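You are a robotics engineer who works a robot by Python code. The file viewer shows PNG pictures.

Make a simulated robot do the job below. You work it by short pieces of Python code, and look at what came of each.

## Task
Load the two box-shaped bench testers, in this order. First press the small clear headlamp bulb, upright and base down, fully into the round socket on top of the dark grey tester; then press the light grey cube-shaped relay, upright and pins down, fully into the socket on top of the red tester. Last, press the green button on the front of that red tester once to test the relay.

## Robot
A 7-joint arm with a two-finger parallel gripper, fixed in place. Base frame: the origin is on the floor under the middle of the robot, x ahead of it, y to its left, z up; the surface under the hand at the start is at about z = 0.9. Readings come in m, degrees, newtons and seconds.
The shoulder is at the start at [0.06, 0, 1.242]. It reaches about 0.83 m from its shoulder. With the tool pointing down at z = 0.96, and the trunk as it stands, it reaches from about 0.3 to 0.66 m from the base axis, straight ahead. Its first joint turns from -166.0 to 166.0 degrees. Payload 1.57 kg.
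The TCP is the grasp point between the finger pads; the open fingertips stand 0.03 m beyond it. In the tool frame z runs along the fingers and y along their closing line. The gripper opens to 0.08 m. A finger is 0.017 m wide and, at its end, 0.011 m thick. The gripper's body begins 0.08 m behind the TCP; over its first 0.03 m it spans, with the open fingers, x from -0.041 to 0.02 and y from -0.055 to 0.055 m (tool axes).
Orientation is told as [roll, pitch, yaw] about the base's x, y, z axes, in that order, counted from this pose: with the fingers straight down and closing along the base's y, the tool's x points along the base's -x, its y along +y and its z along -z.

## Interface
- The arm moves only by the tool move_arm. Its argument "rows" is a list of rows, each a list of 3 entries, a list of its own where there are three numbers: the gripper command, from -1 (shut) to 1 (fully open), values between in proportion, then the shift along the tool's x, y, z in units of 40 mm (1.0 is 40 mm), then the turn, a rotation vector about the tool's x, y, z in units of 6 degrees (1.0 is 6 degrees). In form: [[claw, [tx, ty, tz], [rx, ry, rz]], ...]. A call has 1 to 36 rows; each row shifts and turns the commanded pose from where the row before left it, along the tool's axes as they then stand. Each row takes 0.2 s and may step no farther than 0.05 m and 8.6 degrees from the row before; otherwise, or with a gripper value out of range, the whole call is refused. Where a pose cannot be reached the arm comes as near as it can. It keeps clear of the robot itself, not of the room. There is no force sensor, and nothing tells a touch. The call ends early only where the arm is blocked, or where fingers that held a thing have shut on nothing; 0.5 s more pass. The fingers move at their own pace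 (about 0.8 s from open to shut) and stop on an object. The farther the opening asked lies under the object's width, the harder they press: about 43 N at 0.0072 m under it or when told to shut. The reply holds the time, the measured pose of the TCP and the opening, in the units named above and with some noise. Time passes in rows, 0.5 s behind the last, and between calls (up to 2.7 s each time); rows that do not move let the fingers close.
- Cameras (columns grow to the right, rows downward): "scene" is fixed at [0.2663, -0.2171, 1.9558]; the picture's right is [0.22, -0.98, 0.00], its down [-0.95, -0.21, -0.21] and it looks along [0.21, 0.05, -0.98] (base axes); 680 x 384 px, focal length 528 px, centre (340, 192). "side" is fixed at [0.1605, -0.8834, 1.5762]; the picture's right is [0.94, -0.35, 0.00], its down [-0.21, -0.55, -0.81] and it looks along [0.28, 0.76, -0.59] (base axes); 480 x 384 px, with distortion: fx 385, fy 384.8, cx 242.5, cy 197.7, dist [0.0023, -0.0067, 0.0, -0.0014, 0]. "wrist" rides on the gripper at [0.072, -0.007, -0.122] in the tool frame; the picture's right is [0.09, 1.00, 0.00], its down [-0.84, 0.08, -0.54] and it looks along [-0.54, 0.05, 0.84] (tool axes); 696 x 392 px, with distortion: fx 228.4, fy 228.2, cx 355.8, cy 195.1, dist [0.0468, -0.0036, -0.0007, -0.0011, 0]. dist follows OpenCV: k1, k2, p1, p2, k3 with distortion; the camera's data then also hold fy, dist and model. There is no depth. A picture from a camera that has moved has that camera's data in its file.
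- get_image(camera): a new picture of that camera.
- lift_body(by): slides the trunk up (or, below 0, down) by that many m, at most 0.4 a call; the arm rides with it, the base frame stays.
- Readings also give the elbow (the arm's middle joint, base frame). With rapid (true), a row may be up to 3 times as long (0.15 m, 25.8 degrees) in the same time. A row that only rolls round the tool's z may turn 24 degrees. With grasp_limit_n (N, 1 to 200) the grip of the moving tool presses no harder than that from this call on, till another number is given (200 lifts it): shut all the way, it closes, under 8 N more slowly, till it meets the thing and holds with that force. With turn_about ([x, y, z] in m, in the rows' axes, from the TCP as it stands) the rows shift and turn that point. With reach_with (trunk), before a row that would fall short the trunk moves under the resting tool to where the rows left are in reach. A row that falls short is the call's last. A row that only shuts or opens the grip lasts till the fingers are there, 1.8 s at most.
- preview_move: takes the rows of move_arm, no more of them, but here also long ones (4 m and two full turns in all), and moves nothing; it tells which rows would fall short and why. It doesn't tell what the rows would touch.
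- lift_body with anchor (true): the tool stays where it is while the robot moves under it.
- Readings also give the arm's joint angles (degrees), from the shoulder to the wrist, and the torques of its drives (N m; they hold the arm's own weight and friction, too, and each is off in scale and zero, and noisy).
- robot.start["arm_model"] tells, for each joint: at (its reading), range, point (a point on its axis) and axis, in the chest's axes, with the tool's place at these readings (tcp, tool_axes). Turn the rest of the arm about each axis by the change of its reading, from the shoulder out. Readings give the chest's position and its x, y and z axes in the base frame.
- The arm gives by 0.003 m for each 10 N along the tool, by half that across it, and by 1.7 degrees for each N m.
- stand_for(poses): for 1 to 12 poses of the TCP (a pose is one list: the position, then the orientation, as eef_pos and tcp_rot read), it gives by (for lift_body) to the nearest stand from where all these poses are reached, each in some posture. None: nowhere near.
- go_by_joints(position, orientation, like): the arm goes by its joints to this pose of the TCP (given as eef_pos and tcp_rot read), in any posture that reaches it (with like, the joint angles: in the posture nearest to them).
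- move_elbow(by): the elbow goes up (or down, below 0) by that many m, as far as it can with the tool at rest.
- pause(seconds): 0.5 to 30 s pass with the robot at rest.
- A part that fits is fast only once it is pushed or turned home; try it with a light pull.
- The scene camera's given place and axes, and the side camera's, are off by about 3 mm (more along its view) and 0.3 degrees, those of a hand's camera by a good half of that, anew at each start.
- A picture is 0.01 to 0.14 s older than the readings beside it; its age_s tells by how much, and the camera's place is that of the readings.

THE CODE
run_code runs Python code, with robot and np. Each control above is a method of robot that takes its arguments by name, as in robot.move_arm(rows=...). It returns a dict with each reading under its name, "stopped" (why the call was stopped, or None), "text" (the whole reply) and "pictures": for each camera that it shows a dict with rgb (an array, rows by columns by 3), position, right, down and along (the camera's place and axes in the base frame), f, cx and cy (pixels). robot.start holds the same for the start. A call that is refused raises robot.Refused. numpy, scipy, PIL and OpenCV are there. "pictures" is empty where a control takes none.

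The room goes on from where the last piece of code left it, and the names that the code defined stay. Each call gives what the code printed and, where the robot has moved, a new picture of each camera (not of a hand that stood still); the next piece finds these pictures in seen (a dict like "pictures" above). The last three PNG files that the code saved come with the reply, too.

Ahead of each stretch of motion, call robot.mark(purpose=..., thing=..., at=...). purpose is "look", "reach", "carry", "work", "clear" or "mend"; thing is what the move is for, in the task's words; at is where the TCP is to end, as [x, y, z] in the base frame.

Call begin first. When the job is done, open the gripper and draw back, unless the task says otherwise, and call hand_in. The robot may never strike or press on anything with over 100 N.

Request:
begin()

```text
The code runs in /workdir/runs/start0.
t: 0.0
eef_pos: [0.496, -0.0136, 1.2763]
tcp_rot: [0.0, 0.0, -0.1]
finger_gap: 0.0799
joint angles: [-40.4, 112.0, 67.7, 77.2, -108.5, -115.2, -45.3]
joint torques: [0.09, 10.38, -5.2, -0.38, -0.03, 0.07, -0.02]
elbow: [0.2872, 0.1547, 1.3694]
trunk travel left (down, up): [-0.617, 0.373]
chest position: [0.0003, 0.0001, 1.2412]
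chest axes: [[1.0, 0.0, 0.0], [0.0, 1.0, 0.0], [0.0, 0.0, 1.0]]
at 0 s; pictures: scene, wrist, side
```

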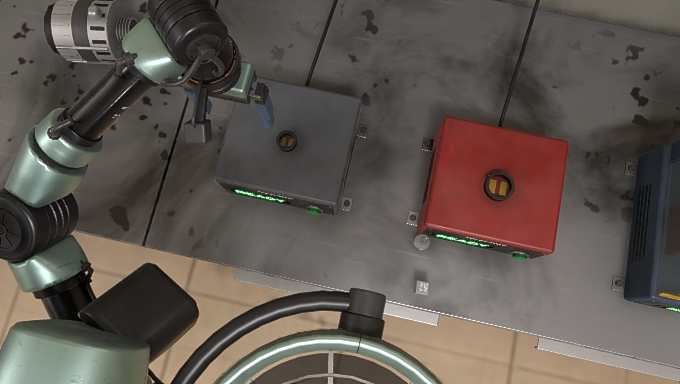

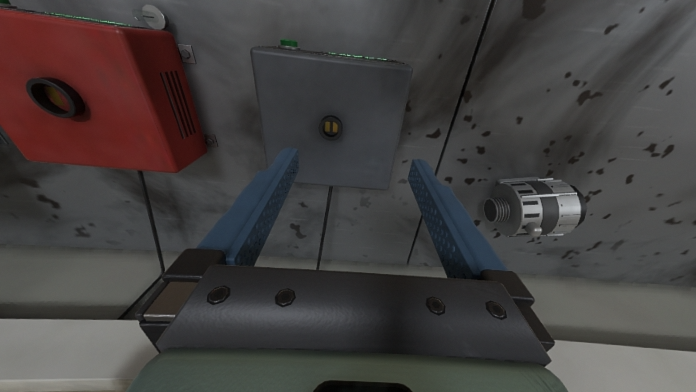

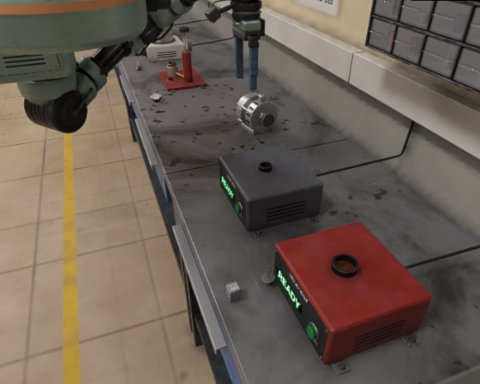

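```python
import cv2, os
from PIL import Image
S=robot.start
print(S.keys())
for k,v in S.items():
    if k not in('pictures',): print(k,v)
P=S['pictures']
for c in P:
    print(c,{k:v for k,v in P[c].items() if k!='rgb'})
def crop(p,x0,y0,x1,y1,s,name):
    im=Image.fromarray(np.asarray(p['rgb']).astype(np.uint8)).crop((x0,y0,x1,y1)).resize((int((x1-x0)*s),int((y1-y0)*s)),Image.BICUBIC)
    im.save(name)
crop(P['scene'],390,150,570,310,6,'a.png')
crop(P['side'],200,220,380,340,6,'b.png')
crop(P['wrist'],0,0,420,200,3,'c.png')
print(os.getcwd())
```

```text
dict_keys(['stopped', 'text', 't', 'eef_pos', 'tcp_rot', 'finger_gap', 'joint angles', 'joint torques', 'elbow', 'trunk travel left (down, up)', 'chest position', 'chest axes', 'pictures', 'arm_model'])
stopped None
text t: 0.0
eef_pos: [0.496, -0.0136, 1.2763]
tcp_rot: [0.0, 0.0, -0.1]
finger_gap: 0.0799
joint angles: [-40.4, 112.0, 67.7, 77.2, -108.5, -115.2, -45.3]
joint torques: [0.09, 10.38, -5.2, -0.38, -0.03, 0.07, -0.02]
elbow: [0.2872, 0.1547, 1.3694]
trunk travel left (down, up): [-0.617, 0.373]
chest position: [0.0003, 0.0001, 1.2412]
chest axes: [[1.0, 0.0, 0.0], [0.0, 1.0, 0.0], [0.0, 0.0, 1.0]]
t 0.0
eef_pos [0.496, -0.0136, 1.2763]
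tcp_rot [0.0, 0.0, -0.1]
finger_gap 0.0799
joint angles [-40.4, 112.0, 67.7, 77.2, -108.5, -115.2, -45.3]
joint torques [0.09, 10.38, -5.2, -0.38, -0.03, 0.07, -0.02]
elbow [0.2872, 0.1547, 1.3694]
trunk travel left (down, up) [-0.617, 0.373]
chest position [0.0003, 0.0001, 1.2412]
chest axes [[1.0, 0.0, 0.0], [0.0, 1.0, 0.0], [0.0, 0.0, 1.0]]
arm_model {'at': [-40.43, 111.99, 67.74, 77.16, -108.49, -115.17, -45.28], 'range': [[-164.0, 164.0], [-66.0, 124.0], [-147.0, 147.0], [2.0, 147.0], [-164.0, 164.0], [-115.0, 115.0], [-172.0, 172.0]], 'point': [[0.06, 0.0, 0.09], [0.06, 0.0, 0.0], [0.1235, 0.0541, 0.0337], [0.2866, 0.1563, 0.1229], [0.3653, 0.1177, 0.1725], [0.4952, -0.0134, 0.2593], [0.4952, -0.0135, 0.1893]], 'axis': [[0.0, 0.0, -1.0], [0.6485, -0.7612, 0.0], [0.7058, 0.6014, 0.3744], [0.5094, -0.0636, -0.8582], [0.6368, -0.6428, 0.4257], [-0.7104, -0.7038, 0.0], [0.0003, -0.0003, -1.0]], 'slides': [False, False, False, False, False, False, False], 'tcp': [0.4953, -0.0135, 0.0343], 'tool_axes': [[-1.0, -0.0002, -0.0003], [-0.0002, 1.0, -0.0003], [0.0003, -0.0003, -1.0]]}
scene {'position': array([ 0.2663, -0.2171,  1.9558]), 'right': array([ 0.2166, -0.9763,  0.    ]), 'down': array([-0.9544, -0.2117, -0.2105]), 'along': array([ 0.2055,  0.0456, -0.9776]), 'f': 527.5, 'cx': 340.0, 'cy': 192.0, 'age_s': 0.022}
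wrist {'position': array([ 0.422 , -0.0199,  1.3968]), 'right': array([-0.0925,  0.9957, -0.0019]), 'down': array([0.8367, 0.0787, 0.542 ]), 'along': array([ 0.5398,  0.0485, -0.8404]), 'f': 228.4, 'cx': 355.8, 'cy': 195.1, 'fy': 228.2, 'dist': array([ 0.0468, -0.0036, -0.0007, -0.0011,  0.    ]), 'model': 'radial', 'age_s': 0.025}
side {'position': array([ 0.1605, -0.8834,  1.5762]), 'right': array([ 0.9371, -0.3491,  0.    ]), 'down': array([-0.2056, -0.552 , -0.8081]), 'along': array([ 0.2821,  0.7573, -0.589 ]), 'f': 385.0, 'cx': 242.5, 'cy': 197.7, 'fy': 384.8, 'dist': array([ 0.0023, -0.0067,  0.    , -0.0014,  0.    ]), 'model': 'radial', 'age_s': 0.039}
/workdir/runs/start0
at 0 s; pictures: a.png, b.png, c.png
```

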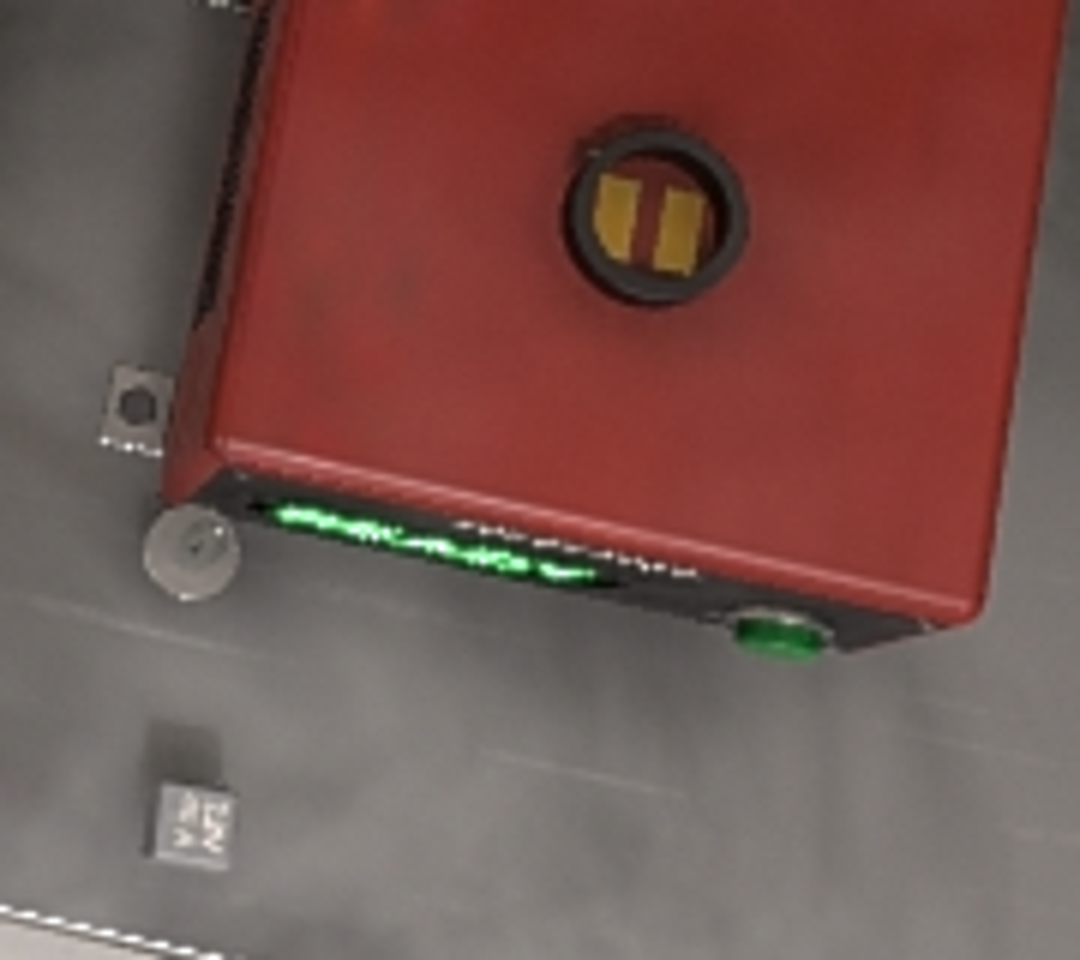

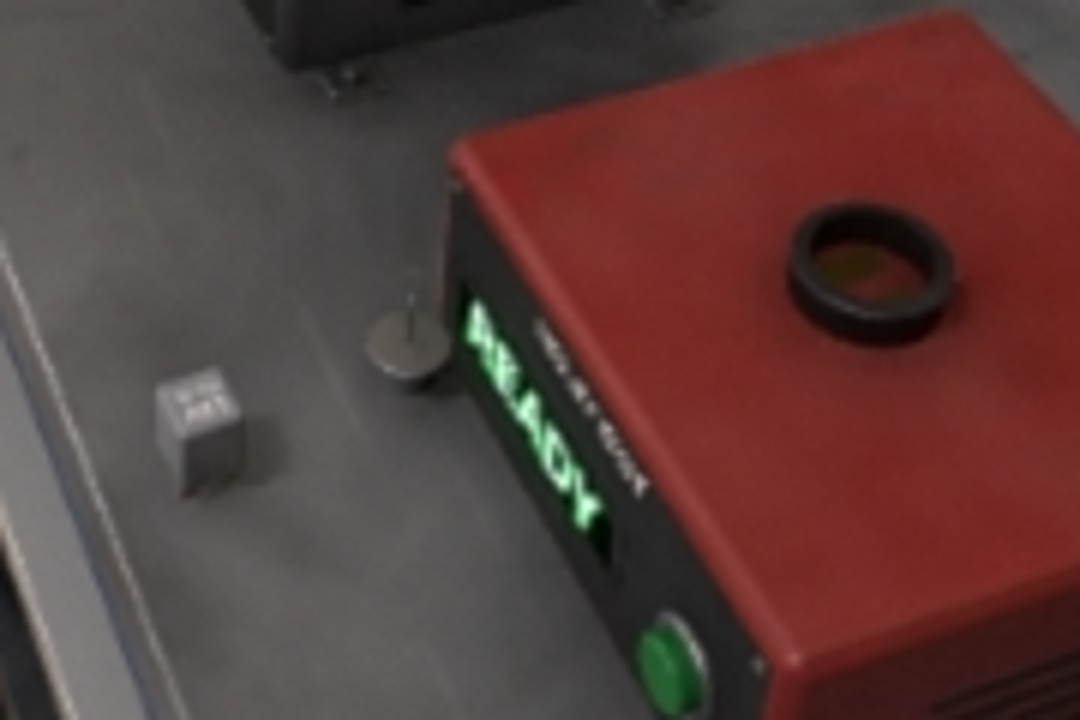

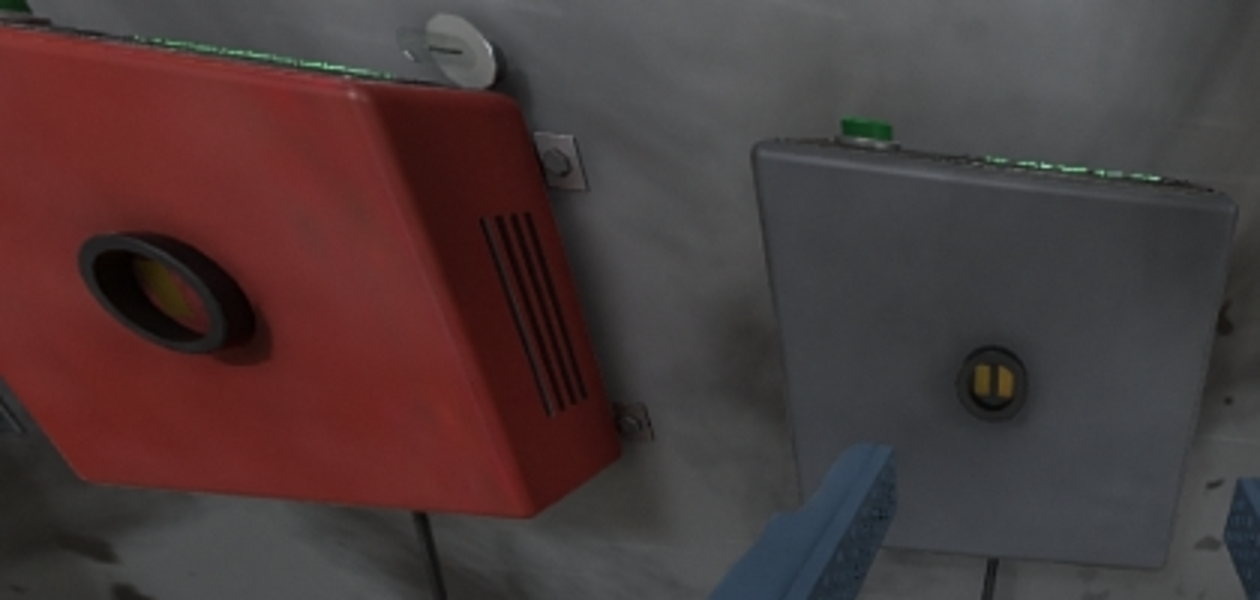

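```python
from scipy.spatial.transform import Rotation as Rot
from scipy.optimize import least_squares
def camR(p): 
    M=np.array([p['right'],p['down'],p['along']],float).T
    u,s,vt=np.linalg.svd(M); return u@vt
def KD(p):
    K=np.array([[p['f'],0,p['cx']],[0,p.get('fy',p['f']),p['cy']],[0,0,1.]])
    return K,np.array(p.get('dist',np.zeros(5)),float)
def ray(p,uv):
    K,D=KD(p)
    n=cv2.undistortPoints(np.array([[uv]],float),K,D)[0,0]
    d=camR(p)@np.array([n[0],n[1],1]); return np.array(p['position'],float),d/np.linalg.norm(d)
def proj(p,X):
    K,D=KD(p); X=np.atleast_2d(np.array(X,float))
    Xc=(X-np.array(p['position']))@camR(p)
    return cv2.projectPoints(Xc,np.zeros(3),np.zeros(3),K,D)[0][:,0]
def onz(p,uv,z):
    o,d=ray(p,uv); return o+d*(z-o[2])/d[2]
def tri(obs):
    A=np.zeros((3,3));b=np.zeros(3)
    for p,uv in obs:
        o,d=ray(p,uv);M=np.eye(3)-np.outer(d,d);A+=M;b+=M@o
    X=np.linalg.solve(A,b)
    return X,[np.round(proj(p,X)[0]-np.array(uv),1) for p,uv in obs]
def avg(cam,n=8):
    ims=[]
    for i in range(n):
        r=robot.get_image(camera=cam); p=r['pictures'][cam]; ims.append(np.asarray(p['rgb'],float))
    q=dict(p); q['rgb']=np.mean(ims,0); return q
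def crop(p,x0,y0,x1,y1,s,name,gain=1.0,pts=None,grid=10,gamma=1.0):
    a=np.asarray(p['rgb'],float)
    a=np.clip(255*(a*gain/255)**gamma,0,255).astype(np.uint8)
    im=np.array(Image.fromarray(a).crop((x0,y0,x1,y1)).resize((int((x1-x0)*s),int((y1-y0)*s)),Image.BICUBIC))
    if grid:
        for x in range((x0//grid+1)*grid,x1,grid):
            X=int((x-x0+0.5)*s); cv2.line(im,(X,0),(X,8),(255,255,0),1); cv2.putText(im,str(x),(X-12,20),0,0.4,(255,255,0),1)
        for y in range((y0//grid+1)*grid,y1,grid):
            Y=int((y-y0+0.5)*s); cv2.line(im,(0,Y),(8,Y),(255,255,0),1); cv2.putText(im,str(y),(10,Y+4),0,0.4,(255,255,0),1)
    if pts is not None:
        for u,v in pts:
            cv2.circle(im,(int(round((u-x0+0.5)*s)),int(round((v-y0+0.5)*s))),1,(0,255,255),-1)
    Image.fromarray(im).save(name)
r=robot.get_image(camera='scene'); print(r['text'])
A0={c:avg(c,6) for c in ['scene','side','wrist']}
print(robot.get_image(camera='scene')['text'])
crop(A0['scene'],400,220,450,305,12,'a.png',1.3)
crop(A0['side'],218,258,290,310,15,'b.png',1.6)
crop(A0['wrist'],120,0,190,45,15,'c.png',1.5)
```

```text
taken
taken
at 0 s; pictures: a.png, b.png, c.png
```

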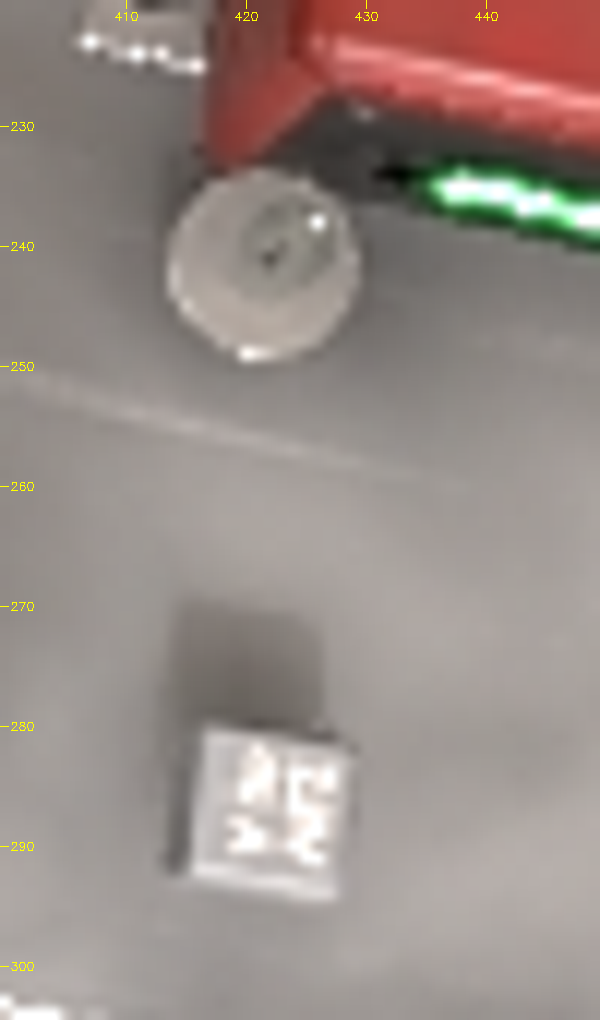

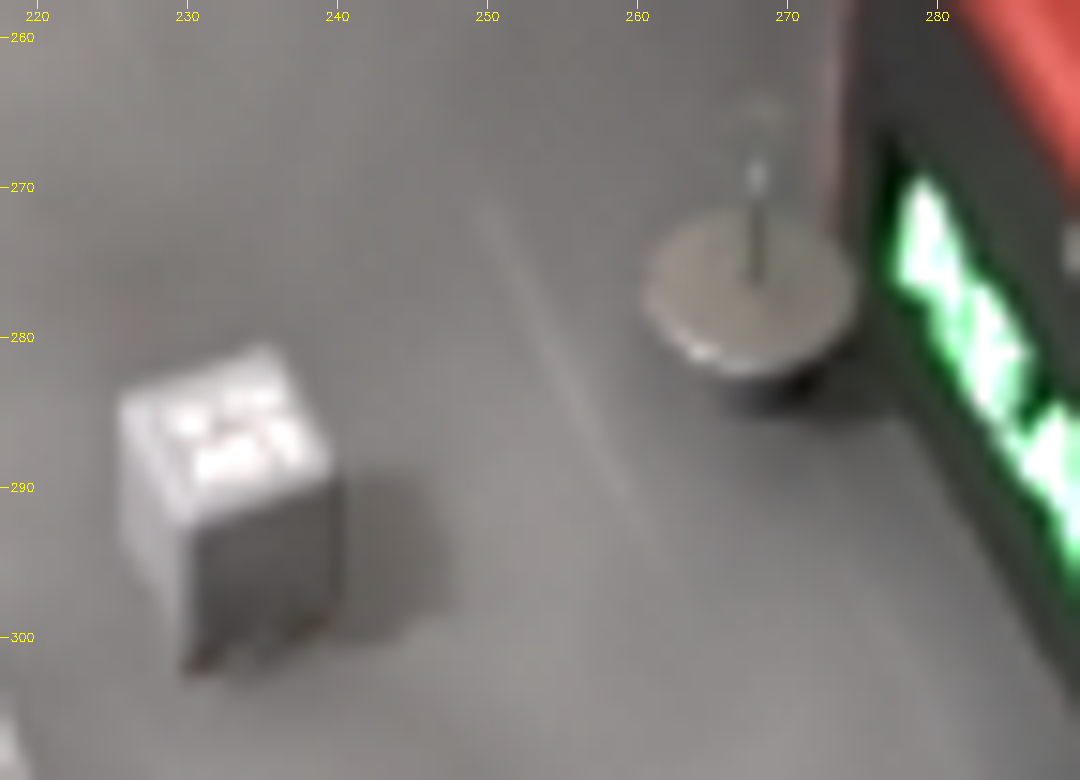

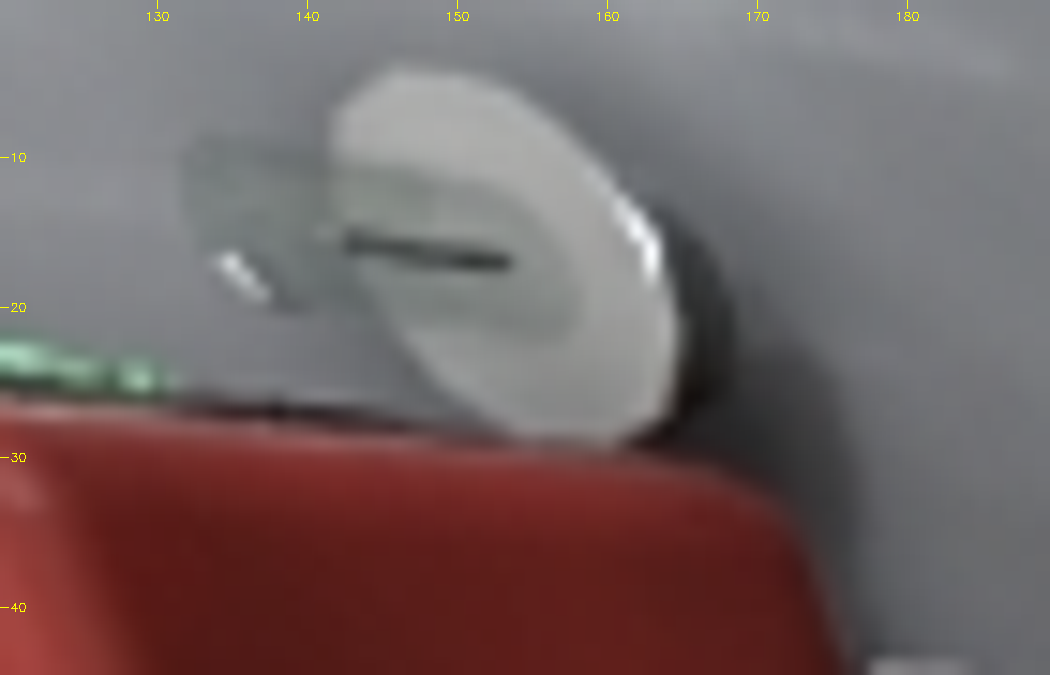

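```python
crop(A0['scene'],205,70,380,230,6,'a.png',1.6)
crop(A0['side'],210,135,335,245,9,'b.png',2.0)
crop(A0['wrist'],240,30,425,200,6,'c.png',1.8)
```

```text
at 0 s; pictures: a.png, b.png, c.png
```

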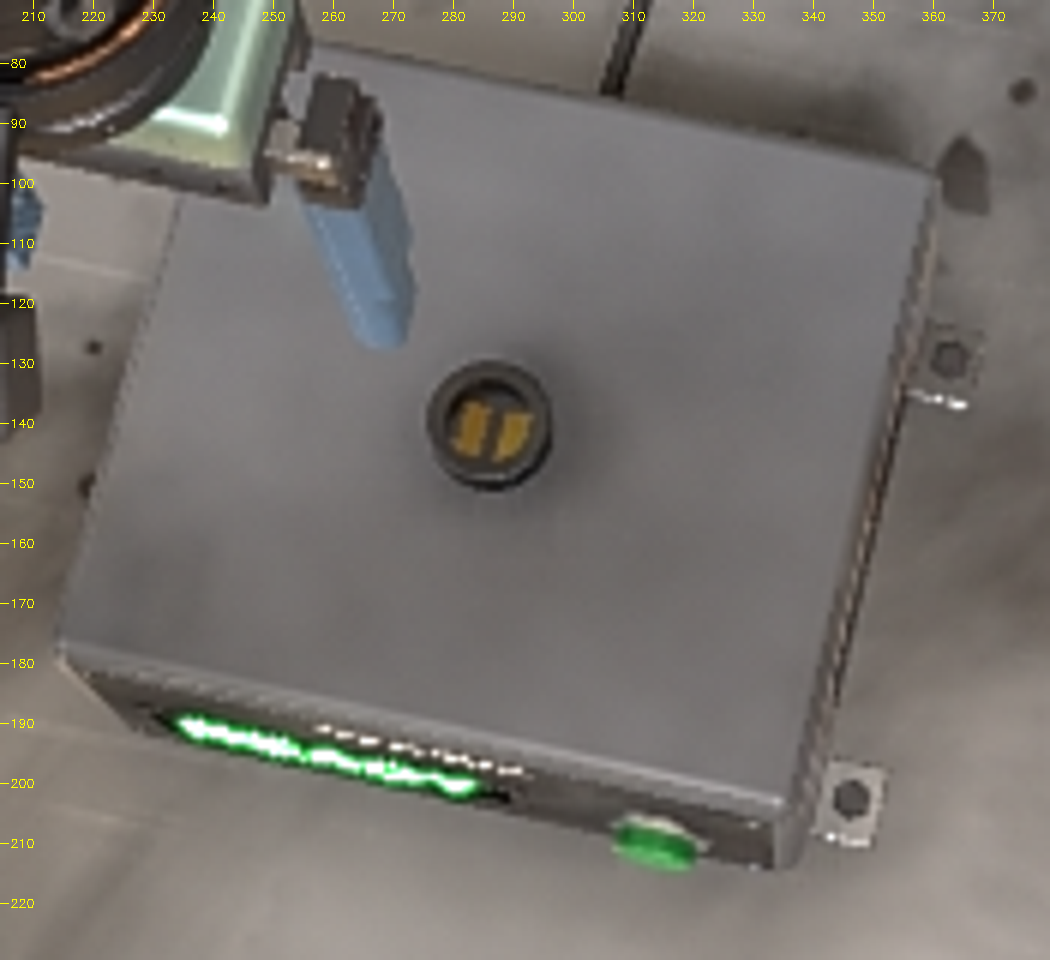

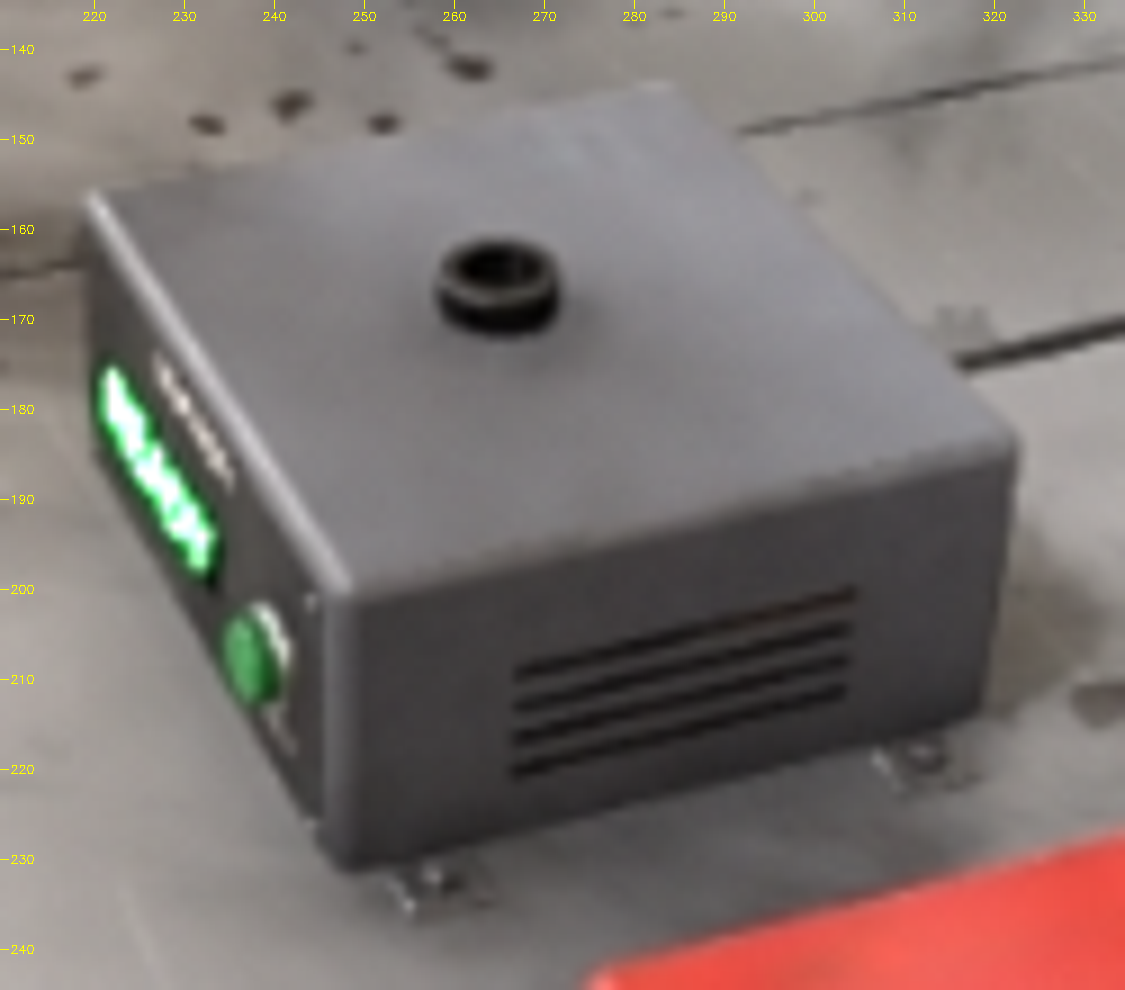

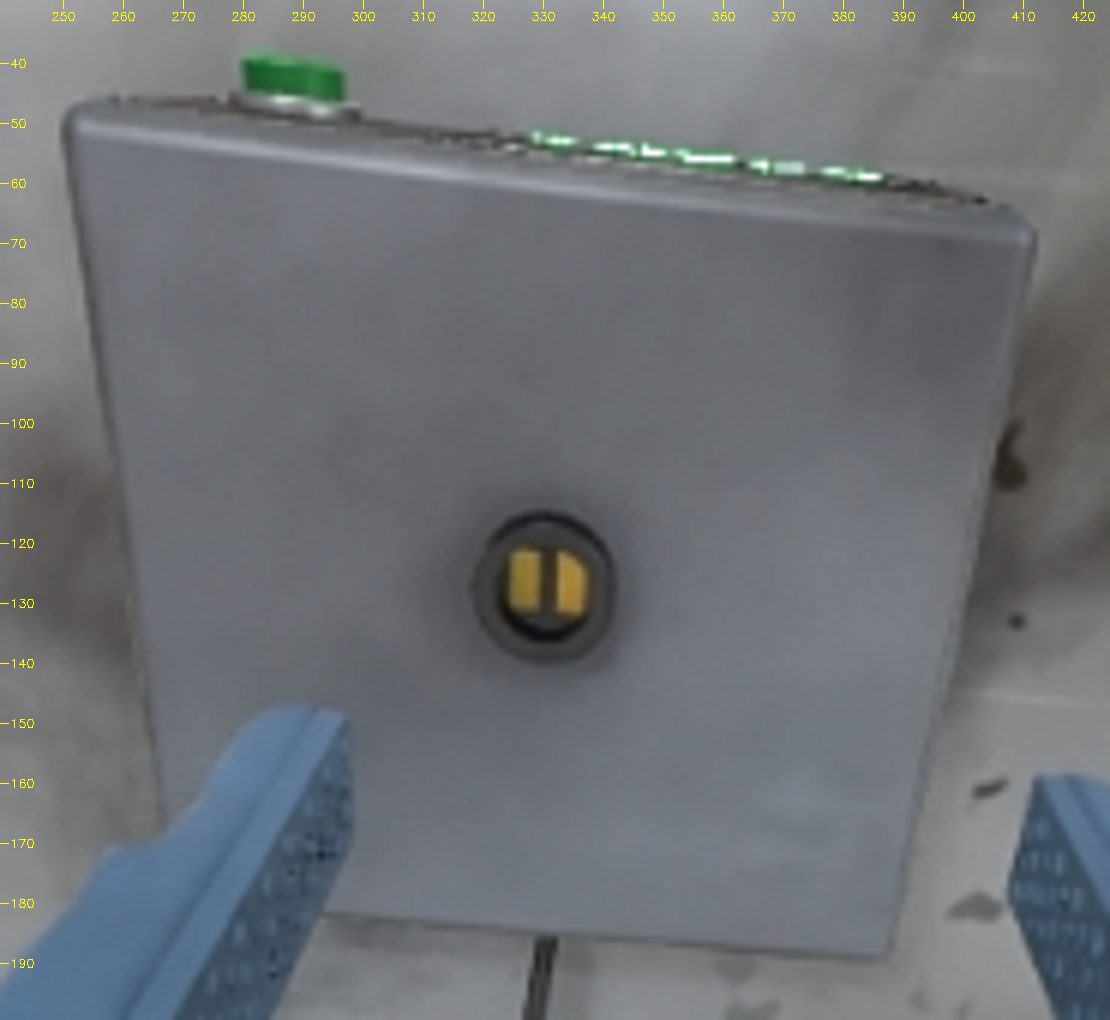

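```python
crop(A0['scene'],400,105,580,270,6,'a.png',1.4)
crop(A0['side'],265,212,440,384,6,'b.png',1.6)
crop(A0['wrist'],0,0,230,185,5,'c.png',1.8)
```

```text
at 0 s; pictures: a.png, b.png, c.png
```

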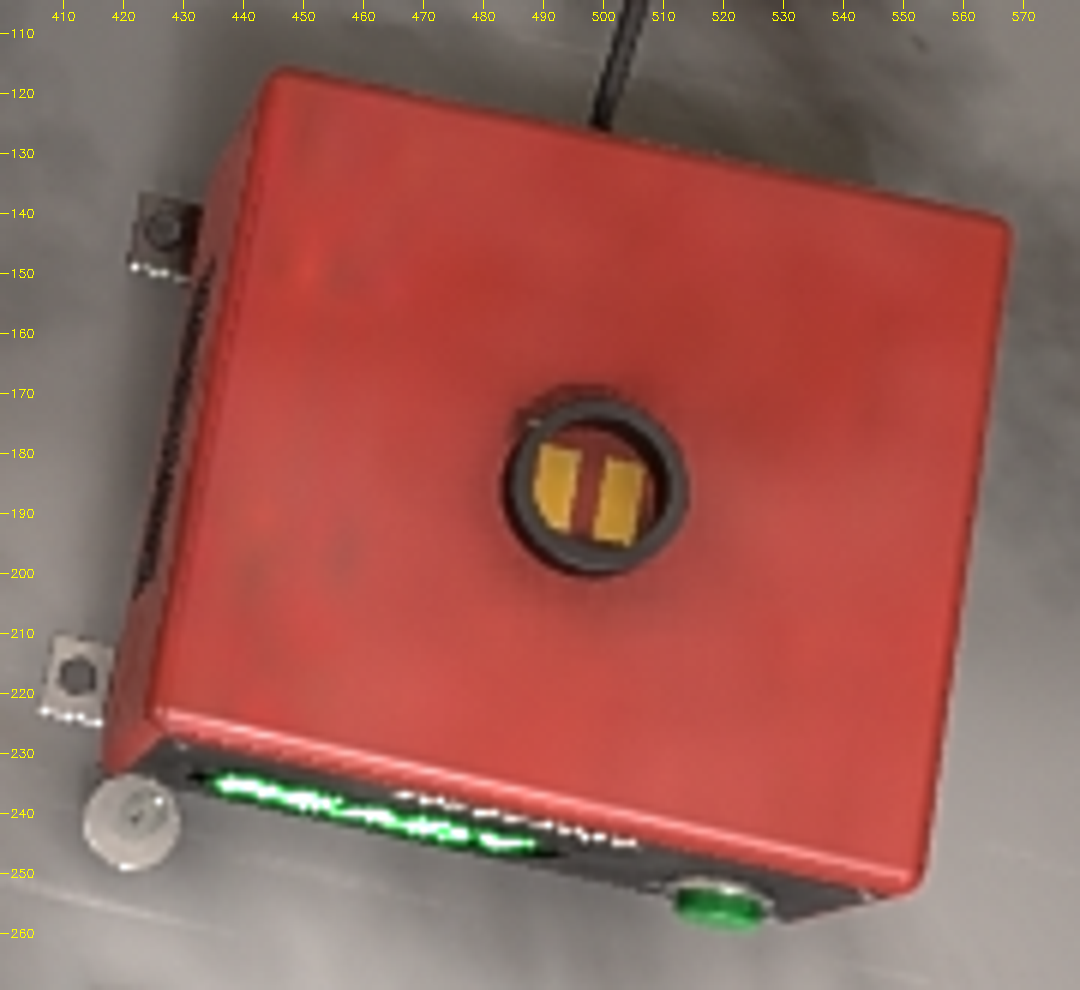

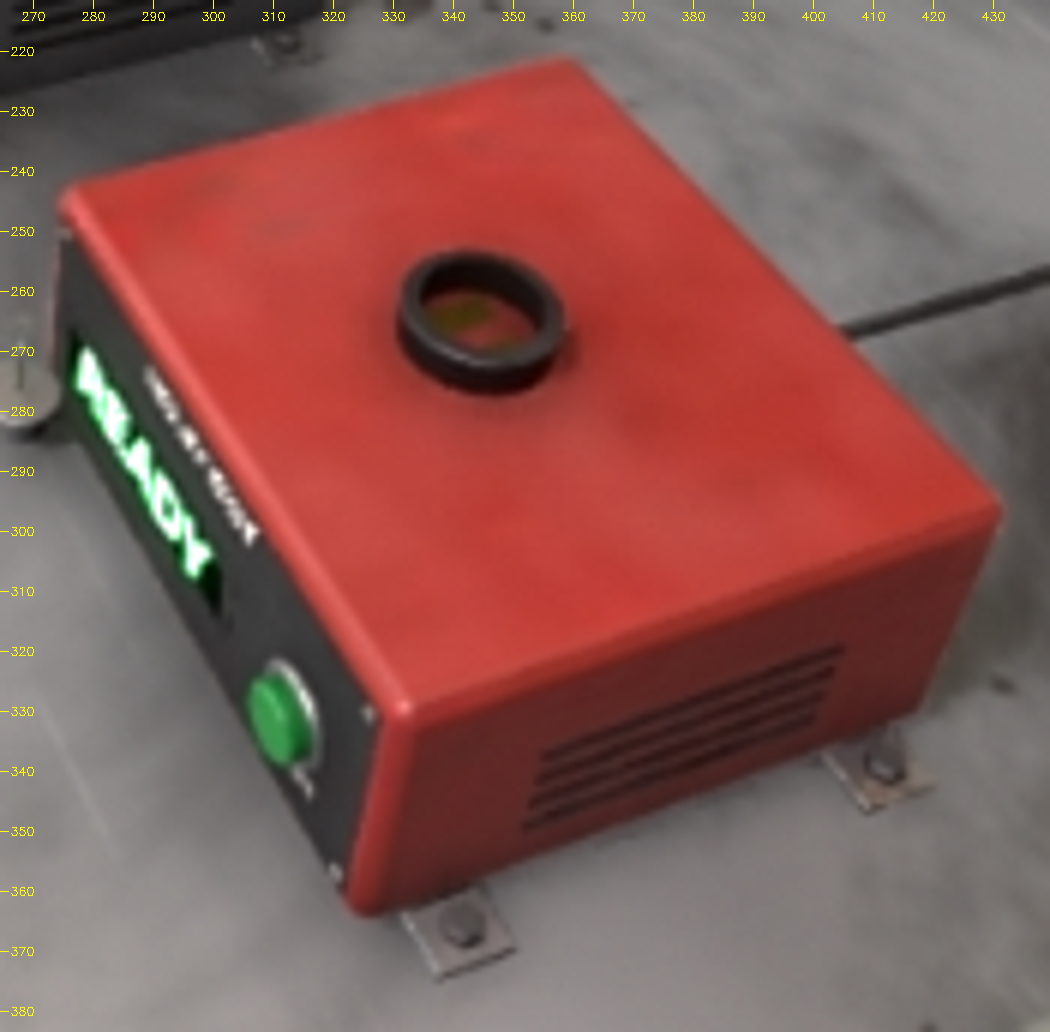

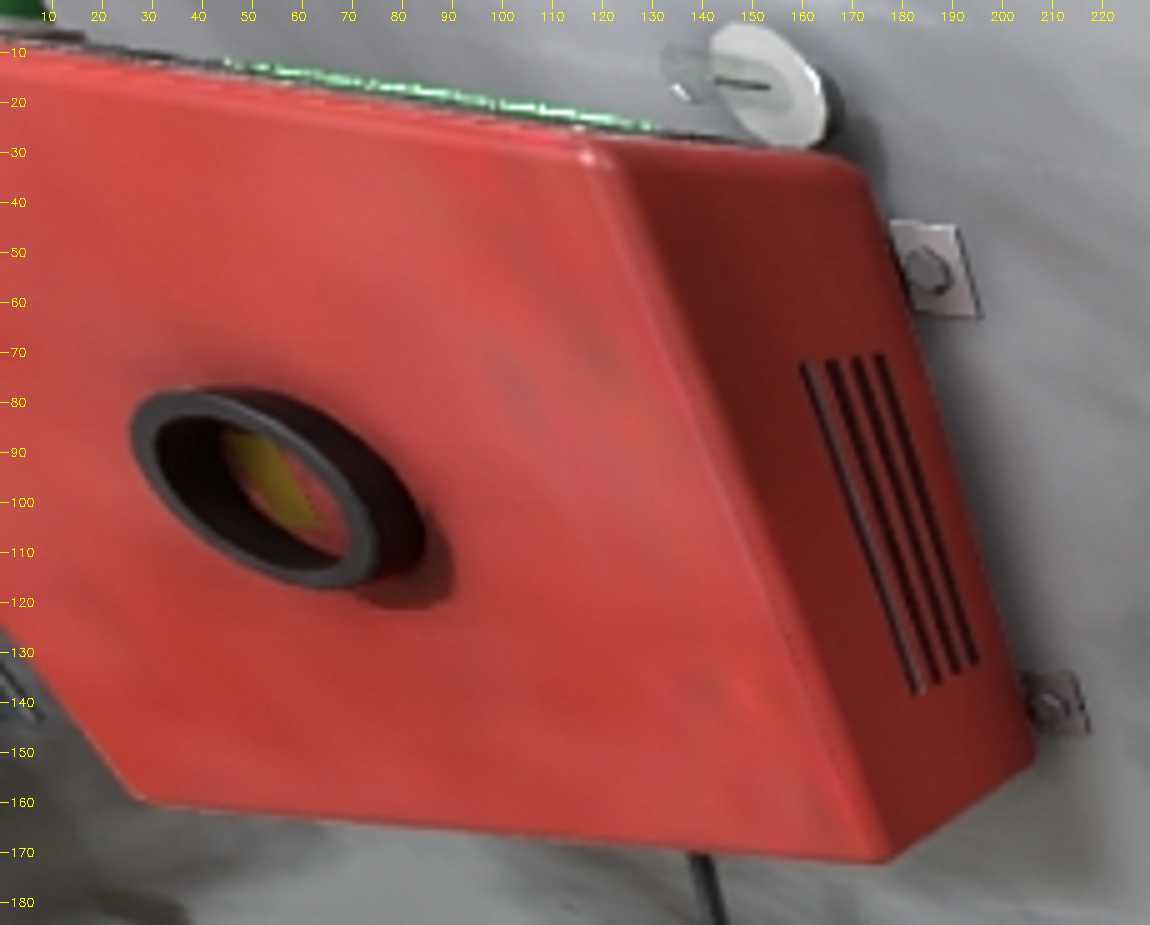

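```python
sc,sd,w0=A0['scene'],A0['side'],A0['wrist']
F={
'gsock':[(sc,(286,139.3)),(sd,(264.9,164.8)),(w0,(330.3,128.5))],
'rsock':[(sc,(499.3,185.0)),(sd,(344.8,263.2)),(w0,(50.8,97.7))],
'flange':[(sc,(421.4,241.4)),(sd,(267.7,276.8)),(w0,(153.2,16.9))],
'relaytop':[(sc,(422,287.1)),(sd,(232.5,286.3))],
'rbtn':[(sc,(519.3,257)),(sd,(309.7,331.5))],
'gbtn':[(sc,(313.5,211.5)),(sd,(237,208)),(w0,(288.3,40.5))],
'rFL':[(sc,(426.3,223.5)),(sd,(276,244.5)),(w0,(118,31))],
'rFR':[(sc,(551,251)),(sd,(331.5,330))],
'rBL':[(sc,(445,116.5)),(sd,(359.5,221.3)),(w0,(176,171.5))],
'rBR':[(sc,(567.5,141.5)),(sd,(431,295.5)),(w0,(27.5,159.3))],
'boltRF':[(sc,(412.3,217.1)),(w0,(184.3,53.5))],
'boltRB':[(sc,(426.6,142.6)),(w0,(209.2,141.3))],
'boltGF':[(sc,(346.5,202.5)),(sd,(258.6,232))],
'boltGB':[(sc,(362.8,129.1)),(sd,(312,218.3))],
'gFL':[(sc,(214.5,178)),(sd,(219.7,156)),(w0,(411,68.5))],
'gFR':[(sc,(336,203)),(sd,(247.5,200)),(w0,(251.5,49.5))],
}
X0={}
for k,o in F.items():
    X,e=tri(o); X0[k]=X; print(k,X.round(4),e)
z=X0['relaytop'][2]
for uv in [(416.5,279.8),(428.7,281.8),(427.3,294.5),(415.2,292.3)]: print(onz(sc,uv,z).round(4))
for uv in [(225.3,284.3),(235.5,280.5),(239.8,288.5),(230,292.5)]: print(onz(sd,uv,z).round(4))
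print('flange d',np.linalg.norm(onz(sc,(413.4,241.4),X0['flange'][2])-onz(sc,(429.4,241.4),X0['flange'][2])))
```

```text
gsock [ 0.5366 -0.053   1.025 ] [array([-1.1,  0.2]), array([0.3, 0.1]), array([-0.9,  0. ])]
rsock [ 0.5365 -0.4515  1.0253] [array([-0.5,  0.2]), array([0. , 0.2]), array([-0.6,  0.4])]
flange [ 0.4216 -0.3454  0.921 ] [array([-0.6, -0.2]), array([0. , 0.3]), array([-0.8, -0.2])]
relaytop [ 0.3329 -0.361   0.9428] [array([-0.1,  0.2]), array([ 0.2, -0. ])]
rbtn [ 0.426  -0.5267  0.9605] [array([-0.1,  0.2]), array([ 0.3, -0.1])]
gbtn [ 0.4272 -0.1275  0.958 ] [array([-0.9,  0.1]), array([0.2, 0.2]), array([-0.9,  0. ])]
rFL [ 0.4422 -0.3375  1.0067] [array([-0.6,  0.1]), array([0.6, 0.1]), array([-0.8, -0.8])]
rFR [ 0.4411 -0.5653  1.0094] [array([-0.2,  0.2]), array([ 0.3, -0.1])]
rBL [ 0.6523 -0.335   1.0079] [array([-0.2, -0.3]), array([-0.4,  0.4]), array([-0.5,  0.4])]
rBR [ 0.6515 -0.5667  1.01  ] [array([-0.7,  0. ]), array([0.2, 0.4]), array([-0.9,  0.2])]
boltRF [ 0.4676 -0.3214  0.9076] [array([-0. ,  0.1]), array([0. , 0.1])]
boltRB [ 0.6272 -0.3208  0.9089] [array([-0. ,  0.1]), array([0. , 0.1])]
boltGF [ 0.4665 -0.1856  0.9109] [array([-0.2,  0.5]), array([ 0.4, -0.1])]
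boltGB [ 0.6249 -0.1852  0.912 ] [array([-0.4,  0.7]), array([ 0.6, -0.1])]
gFL [0.4416 0.0608 1.0105] [array([-1. , -0.7]), array([0.2, 0.1]), array([-1. , -1.1])]
gFR [ 0.4423 -0.1678  1.008 ] [array([-1.5,  0.5]), array([0.8, 0.2]), array([-1.3, -0.3])]
[ 0.3444 -0.3484  0.9428]
[ 0.3457 -0.3716  0.9428]
[ 0.3219 -0.3734  0.9428]
[ 0.321  -0.3503  0.9428]
[ 0.32   -0.3504  0.9428]
[ 0.3439 -0.348   0.9428]
[ 0.345  -0.372   0.9428]
[ 0.3222 -0.3749  0.9428]
flange d 0.03147152014163337
at 0 s; pictures: none, as the robot has not moved
```

```python
R0=np.diag([-1.,1,-1])
def Rof(rpy): return Rot.from_euler('xyz',rpy,degrees=True).as_matrix()@R0
def rpyof(R): return Rot.from_matrix(R@R0.T).as_euler('xyz',degrees=True)
poses=[[0.4216,-0.3454,0.954,0,0,0],[0.4216,-0.3454,1.09,0,0,0],[0.5366,-0.053,1.10,0,0,0],[0.5366,-0.053,1.05,0,0,0],[0.333,-0.361,0.95,0,0,4.5],[0.5365,-0.4515,1.10,0,0,0],[0.5365,-0.4515,1.04,0,0,0],[0.41,-0.5267,0.985,0,-35,0]]
print(robot.stand_for(poses=poses)['text'])
for p in poses: print(p,robot.stand_for(poses=[p])['text'])
def mkrows(p0,Ra,wps):
    rows=[];p=np.array(p0,float);R=Ra
    for (q,Rq,g) in wps:
        t=R.T@(np.array(q)-p)/0.04; r=np.degrees(Rot.from_matrix(R.T@Rq).as_rotvec())/6
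        rows.append([float(g),[float(v) for v in t],[float(v) for v in r]]); p=np.array(q,float);R=Rq
    return rows
seq=[1,0,1,2,3,2,1,4,1,5,6,5,7]
rows=mkrows(S['eef_pos'],Rof(S['tcp_rot']),[(poses[i][:3],Rof(poses[i][3:]),1) for i in seq])
r=robot.preview_move(rows=rows); print(r)
crop(A0['wrist'],130,130,570,330,2.6,'a.png',1.8,grid=20)
crop(A0['side'],195,0,285,100,10,'b.png',1.8)
crop(A0['scene'],270,123,305,158,25,'c.png',2,grid=5)
```

```text
by: None
[0.4216, -0.3454, 0.954, 0, 0, 0] by: 0.0
[0.4216, -0.3454, 1.09, 0, 0, 0] by: 0.0
[0.5366, -0.053, 1.1, 0, 0, 0] by: 0.0
[0.5366, -0.053, 1.05, 0, 0, 0] by: 0.0
[0.333, -0.361, 0.95, 0, 0, 4.5] by: 0.0
[0.5365, -0.4515, 1.1, 0, 0, 0] by: None
[0.5365, -0.4515, 1.04, 0, 0, 0] by: None
[0.41, -0.5267, 0.985, 0, -35, 0] by: -0.1
{'stopped': None, 'text': 'would fall short: row 10, 11, 12, 13 (row 10: the arm is stretched; short by 0.058 m and 0.0 degrees; another posture of the arm reaches the last pose; with reach_with the robot looks for a place from which the rows are in reach)', 'would fall short': 'row 10, 11, 12, 13 (row 10: the arm is stretched; short by 0.058 m and 0.0 degrees; another posture of the arm reaches the last pose; with reach_with the robot looks for a place from which the rows are in reach)', 'pictures': {}}
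at 0 s; pictures: scene, wrist, side, a.png, b.png, c.png
```

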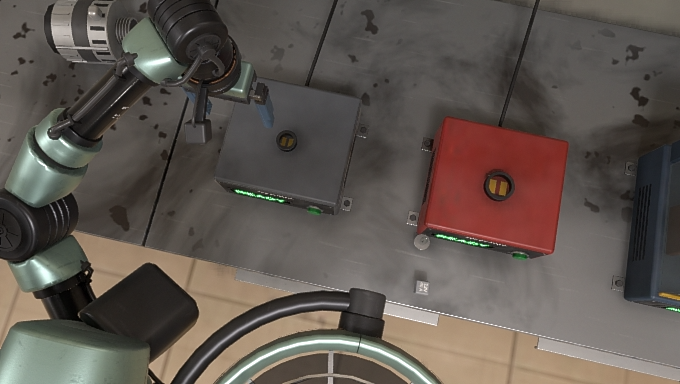

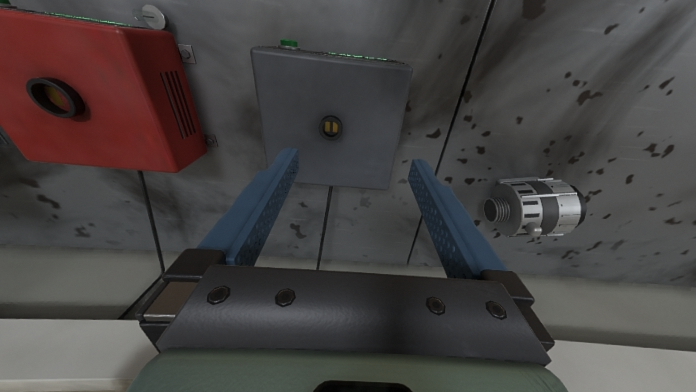

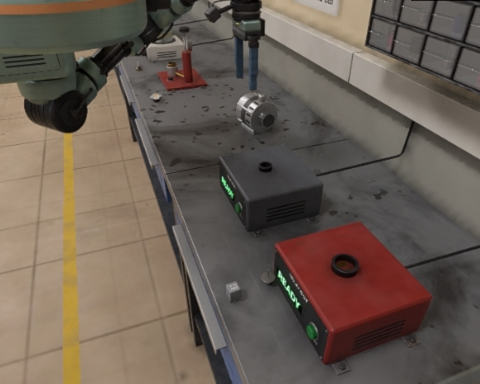

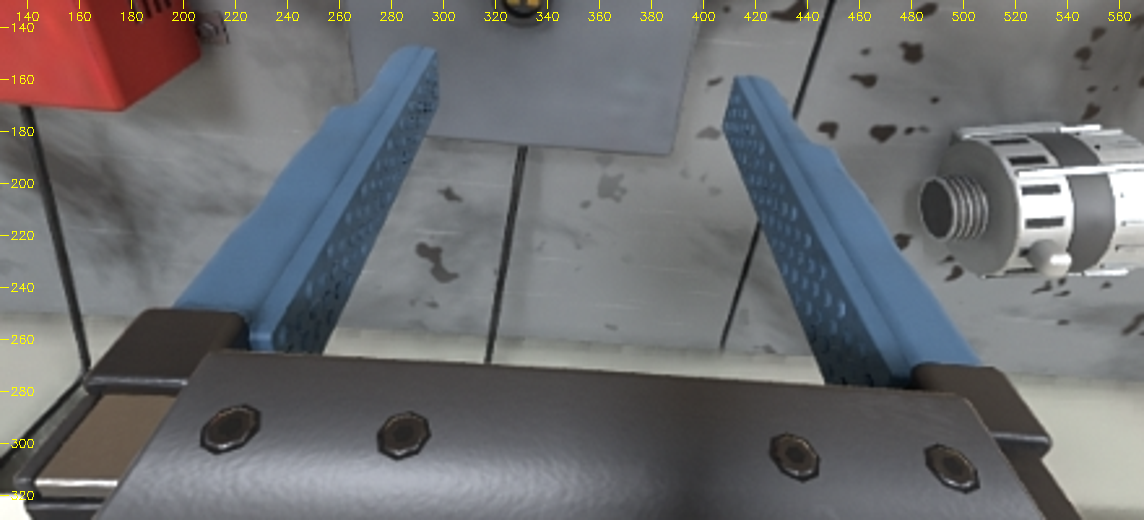

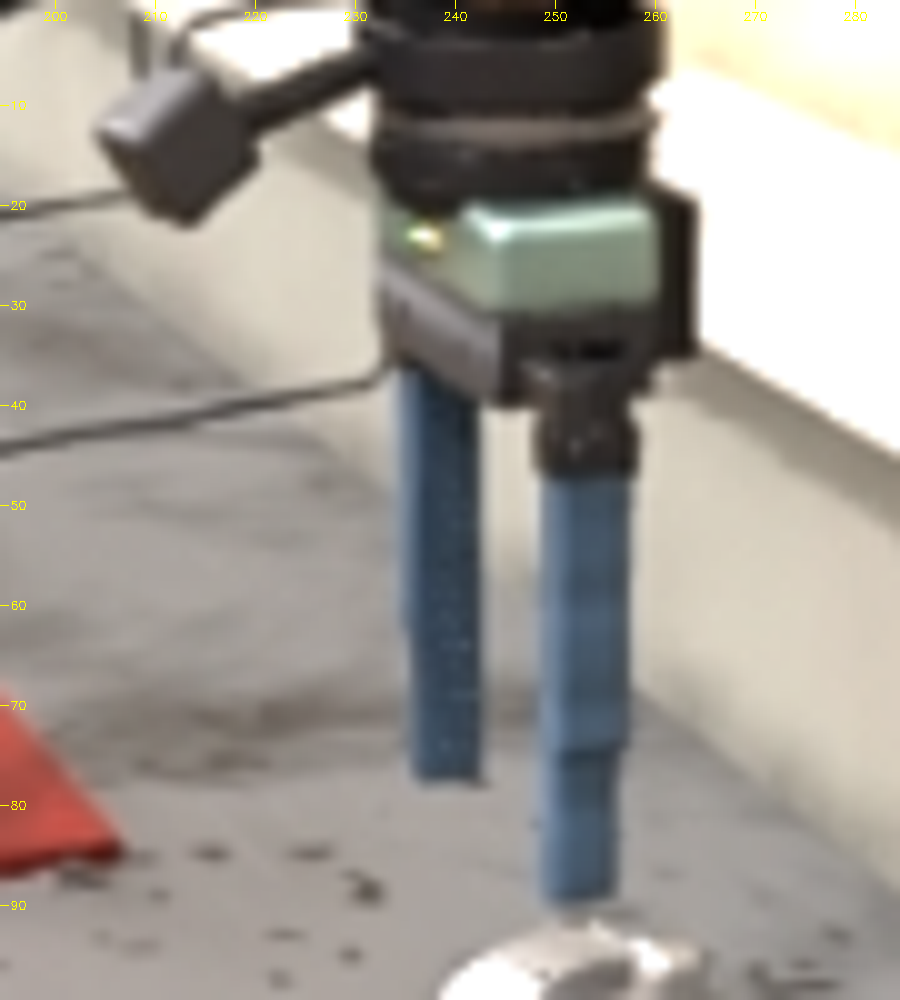

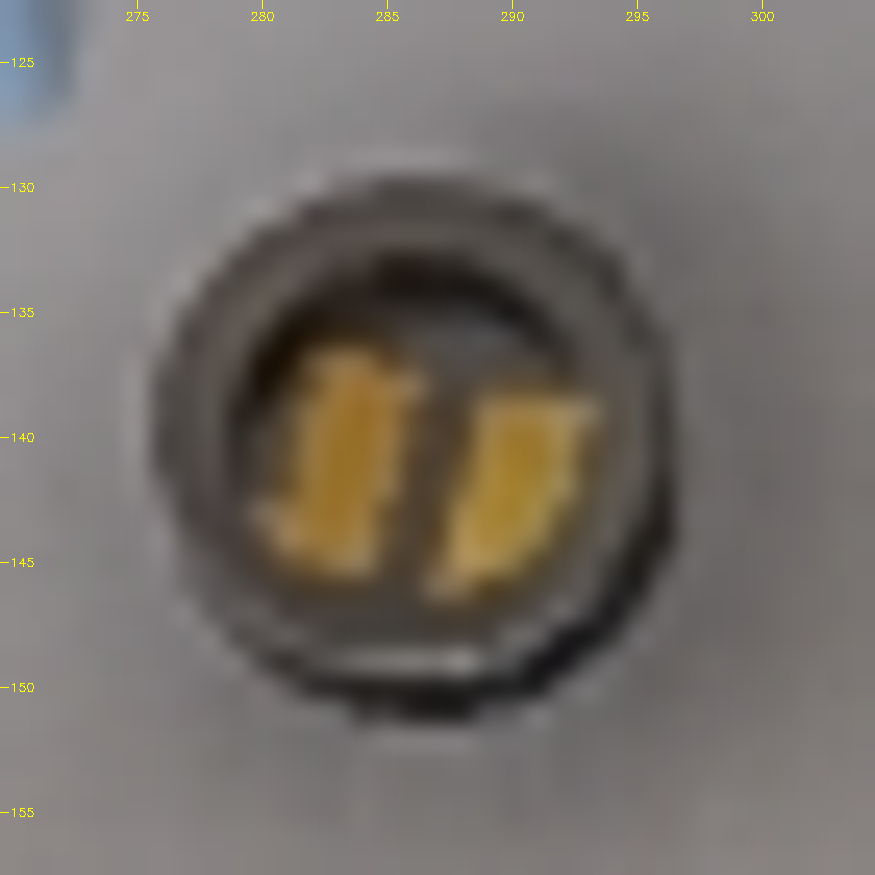

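```python
L=[]
for i in range(12):
    r=robot.get_image(camera='wrist'); p=r['pictures']['wrist']; L.append(np.r_[p['position'],p['right'],p['along']])
print(r.keys()); L=np.array(L); print(L.mean(0).round(4),L.std(0).round(4))
for th in (25,30,35):
  for thb in (45,55,65):
    Rr=Rof([0,-th,4.5]);Rs=Rof([0,-th,0]);Rb=Rof([0,-thb,0])
    g=np.array([0.333,-0.361,0.926])-0.03*Rr[:,2]; s=np.array([0.5365,-0.4515,1.036])-0.03*Rs[:,2]; b=np.array([0.432,-0.5267,0.9605])-0.03*Rb[:,2]
    up=np.array([0,0,1.])
    W=[(poses[i][:3],Rof(poses[i][3:]),1) for i in [1,0,1,2,3,2]]+[(g+0.1*up,Rr,1),(g,Rr,1),(g+0.16*up,Rr,1),(s+0.05*up,Rs,1),(s-0.01*up,Rs,1),(s+0.05*up,Rs,1),(b+[-0.05,0,0.1],Rb,1),(b+[-0.03,0,0],Rb,1),(b+[0.005,0,0],Rb,1)]
    print(th,thb,robot.preview_move(rows=mkrows(S['eef_pos'],Rof(S['tcp_rot']),W))['text'])
```

```text
dict_keys(['stopped', 'text', 'taken', 'pictures'])
[ 0.422  -0.0199  1.3968 -0.0925  0.9957 -0.0019  0.5398  0.0485 -0.8404] [0. 0. 0. 0. 0. 0. 0. 0. 0.]
25 45 every row is in reach
25 55 every row is in reach
25 65 every row is in reach
30 45 every row is in reach
30 55 every row is in reach
30 65 every row is in reach
35 45 every row is in reach
35 55 every row is in reach
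35 65 every row is in reach
at 0 s; pictures: scene, wrist, side
```

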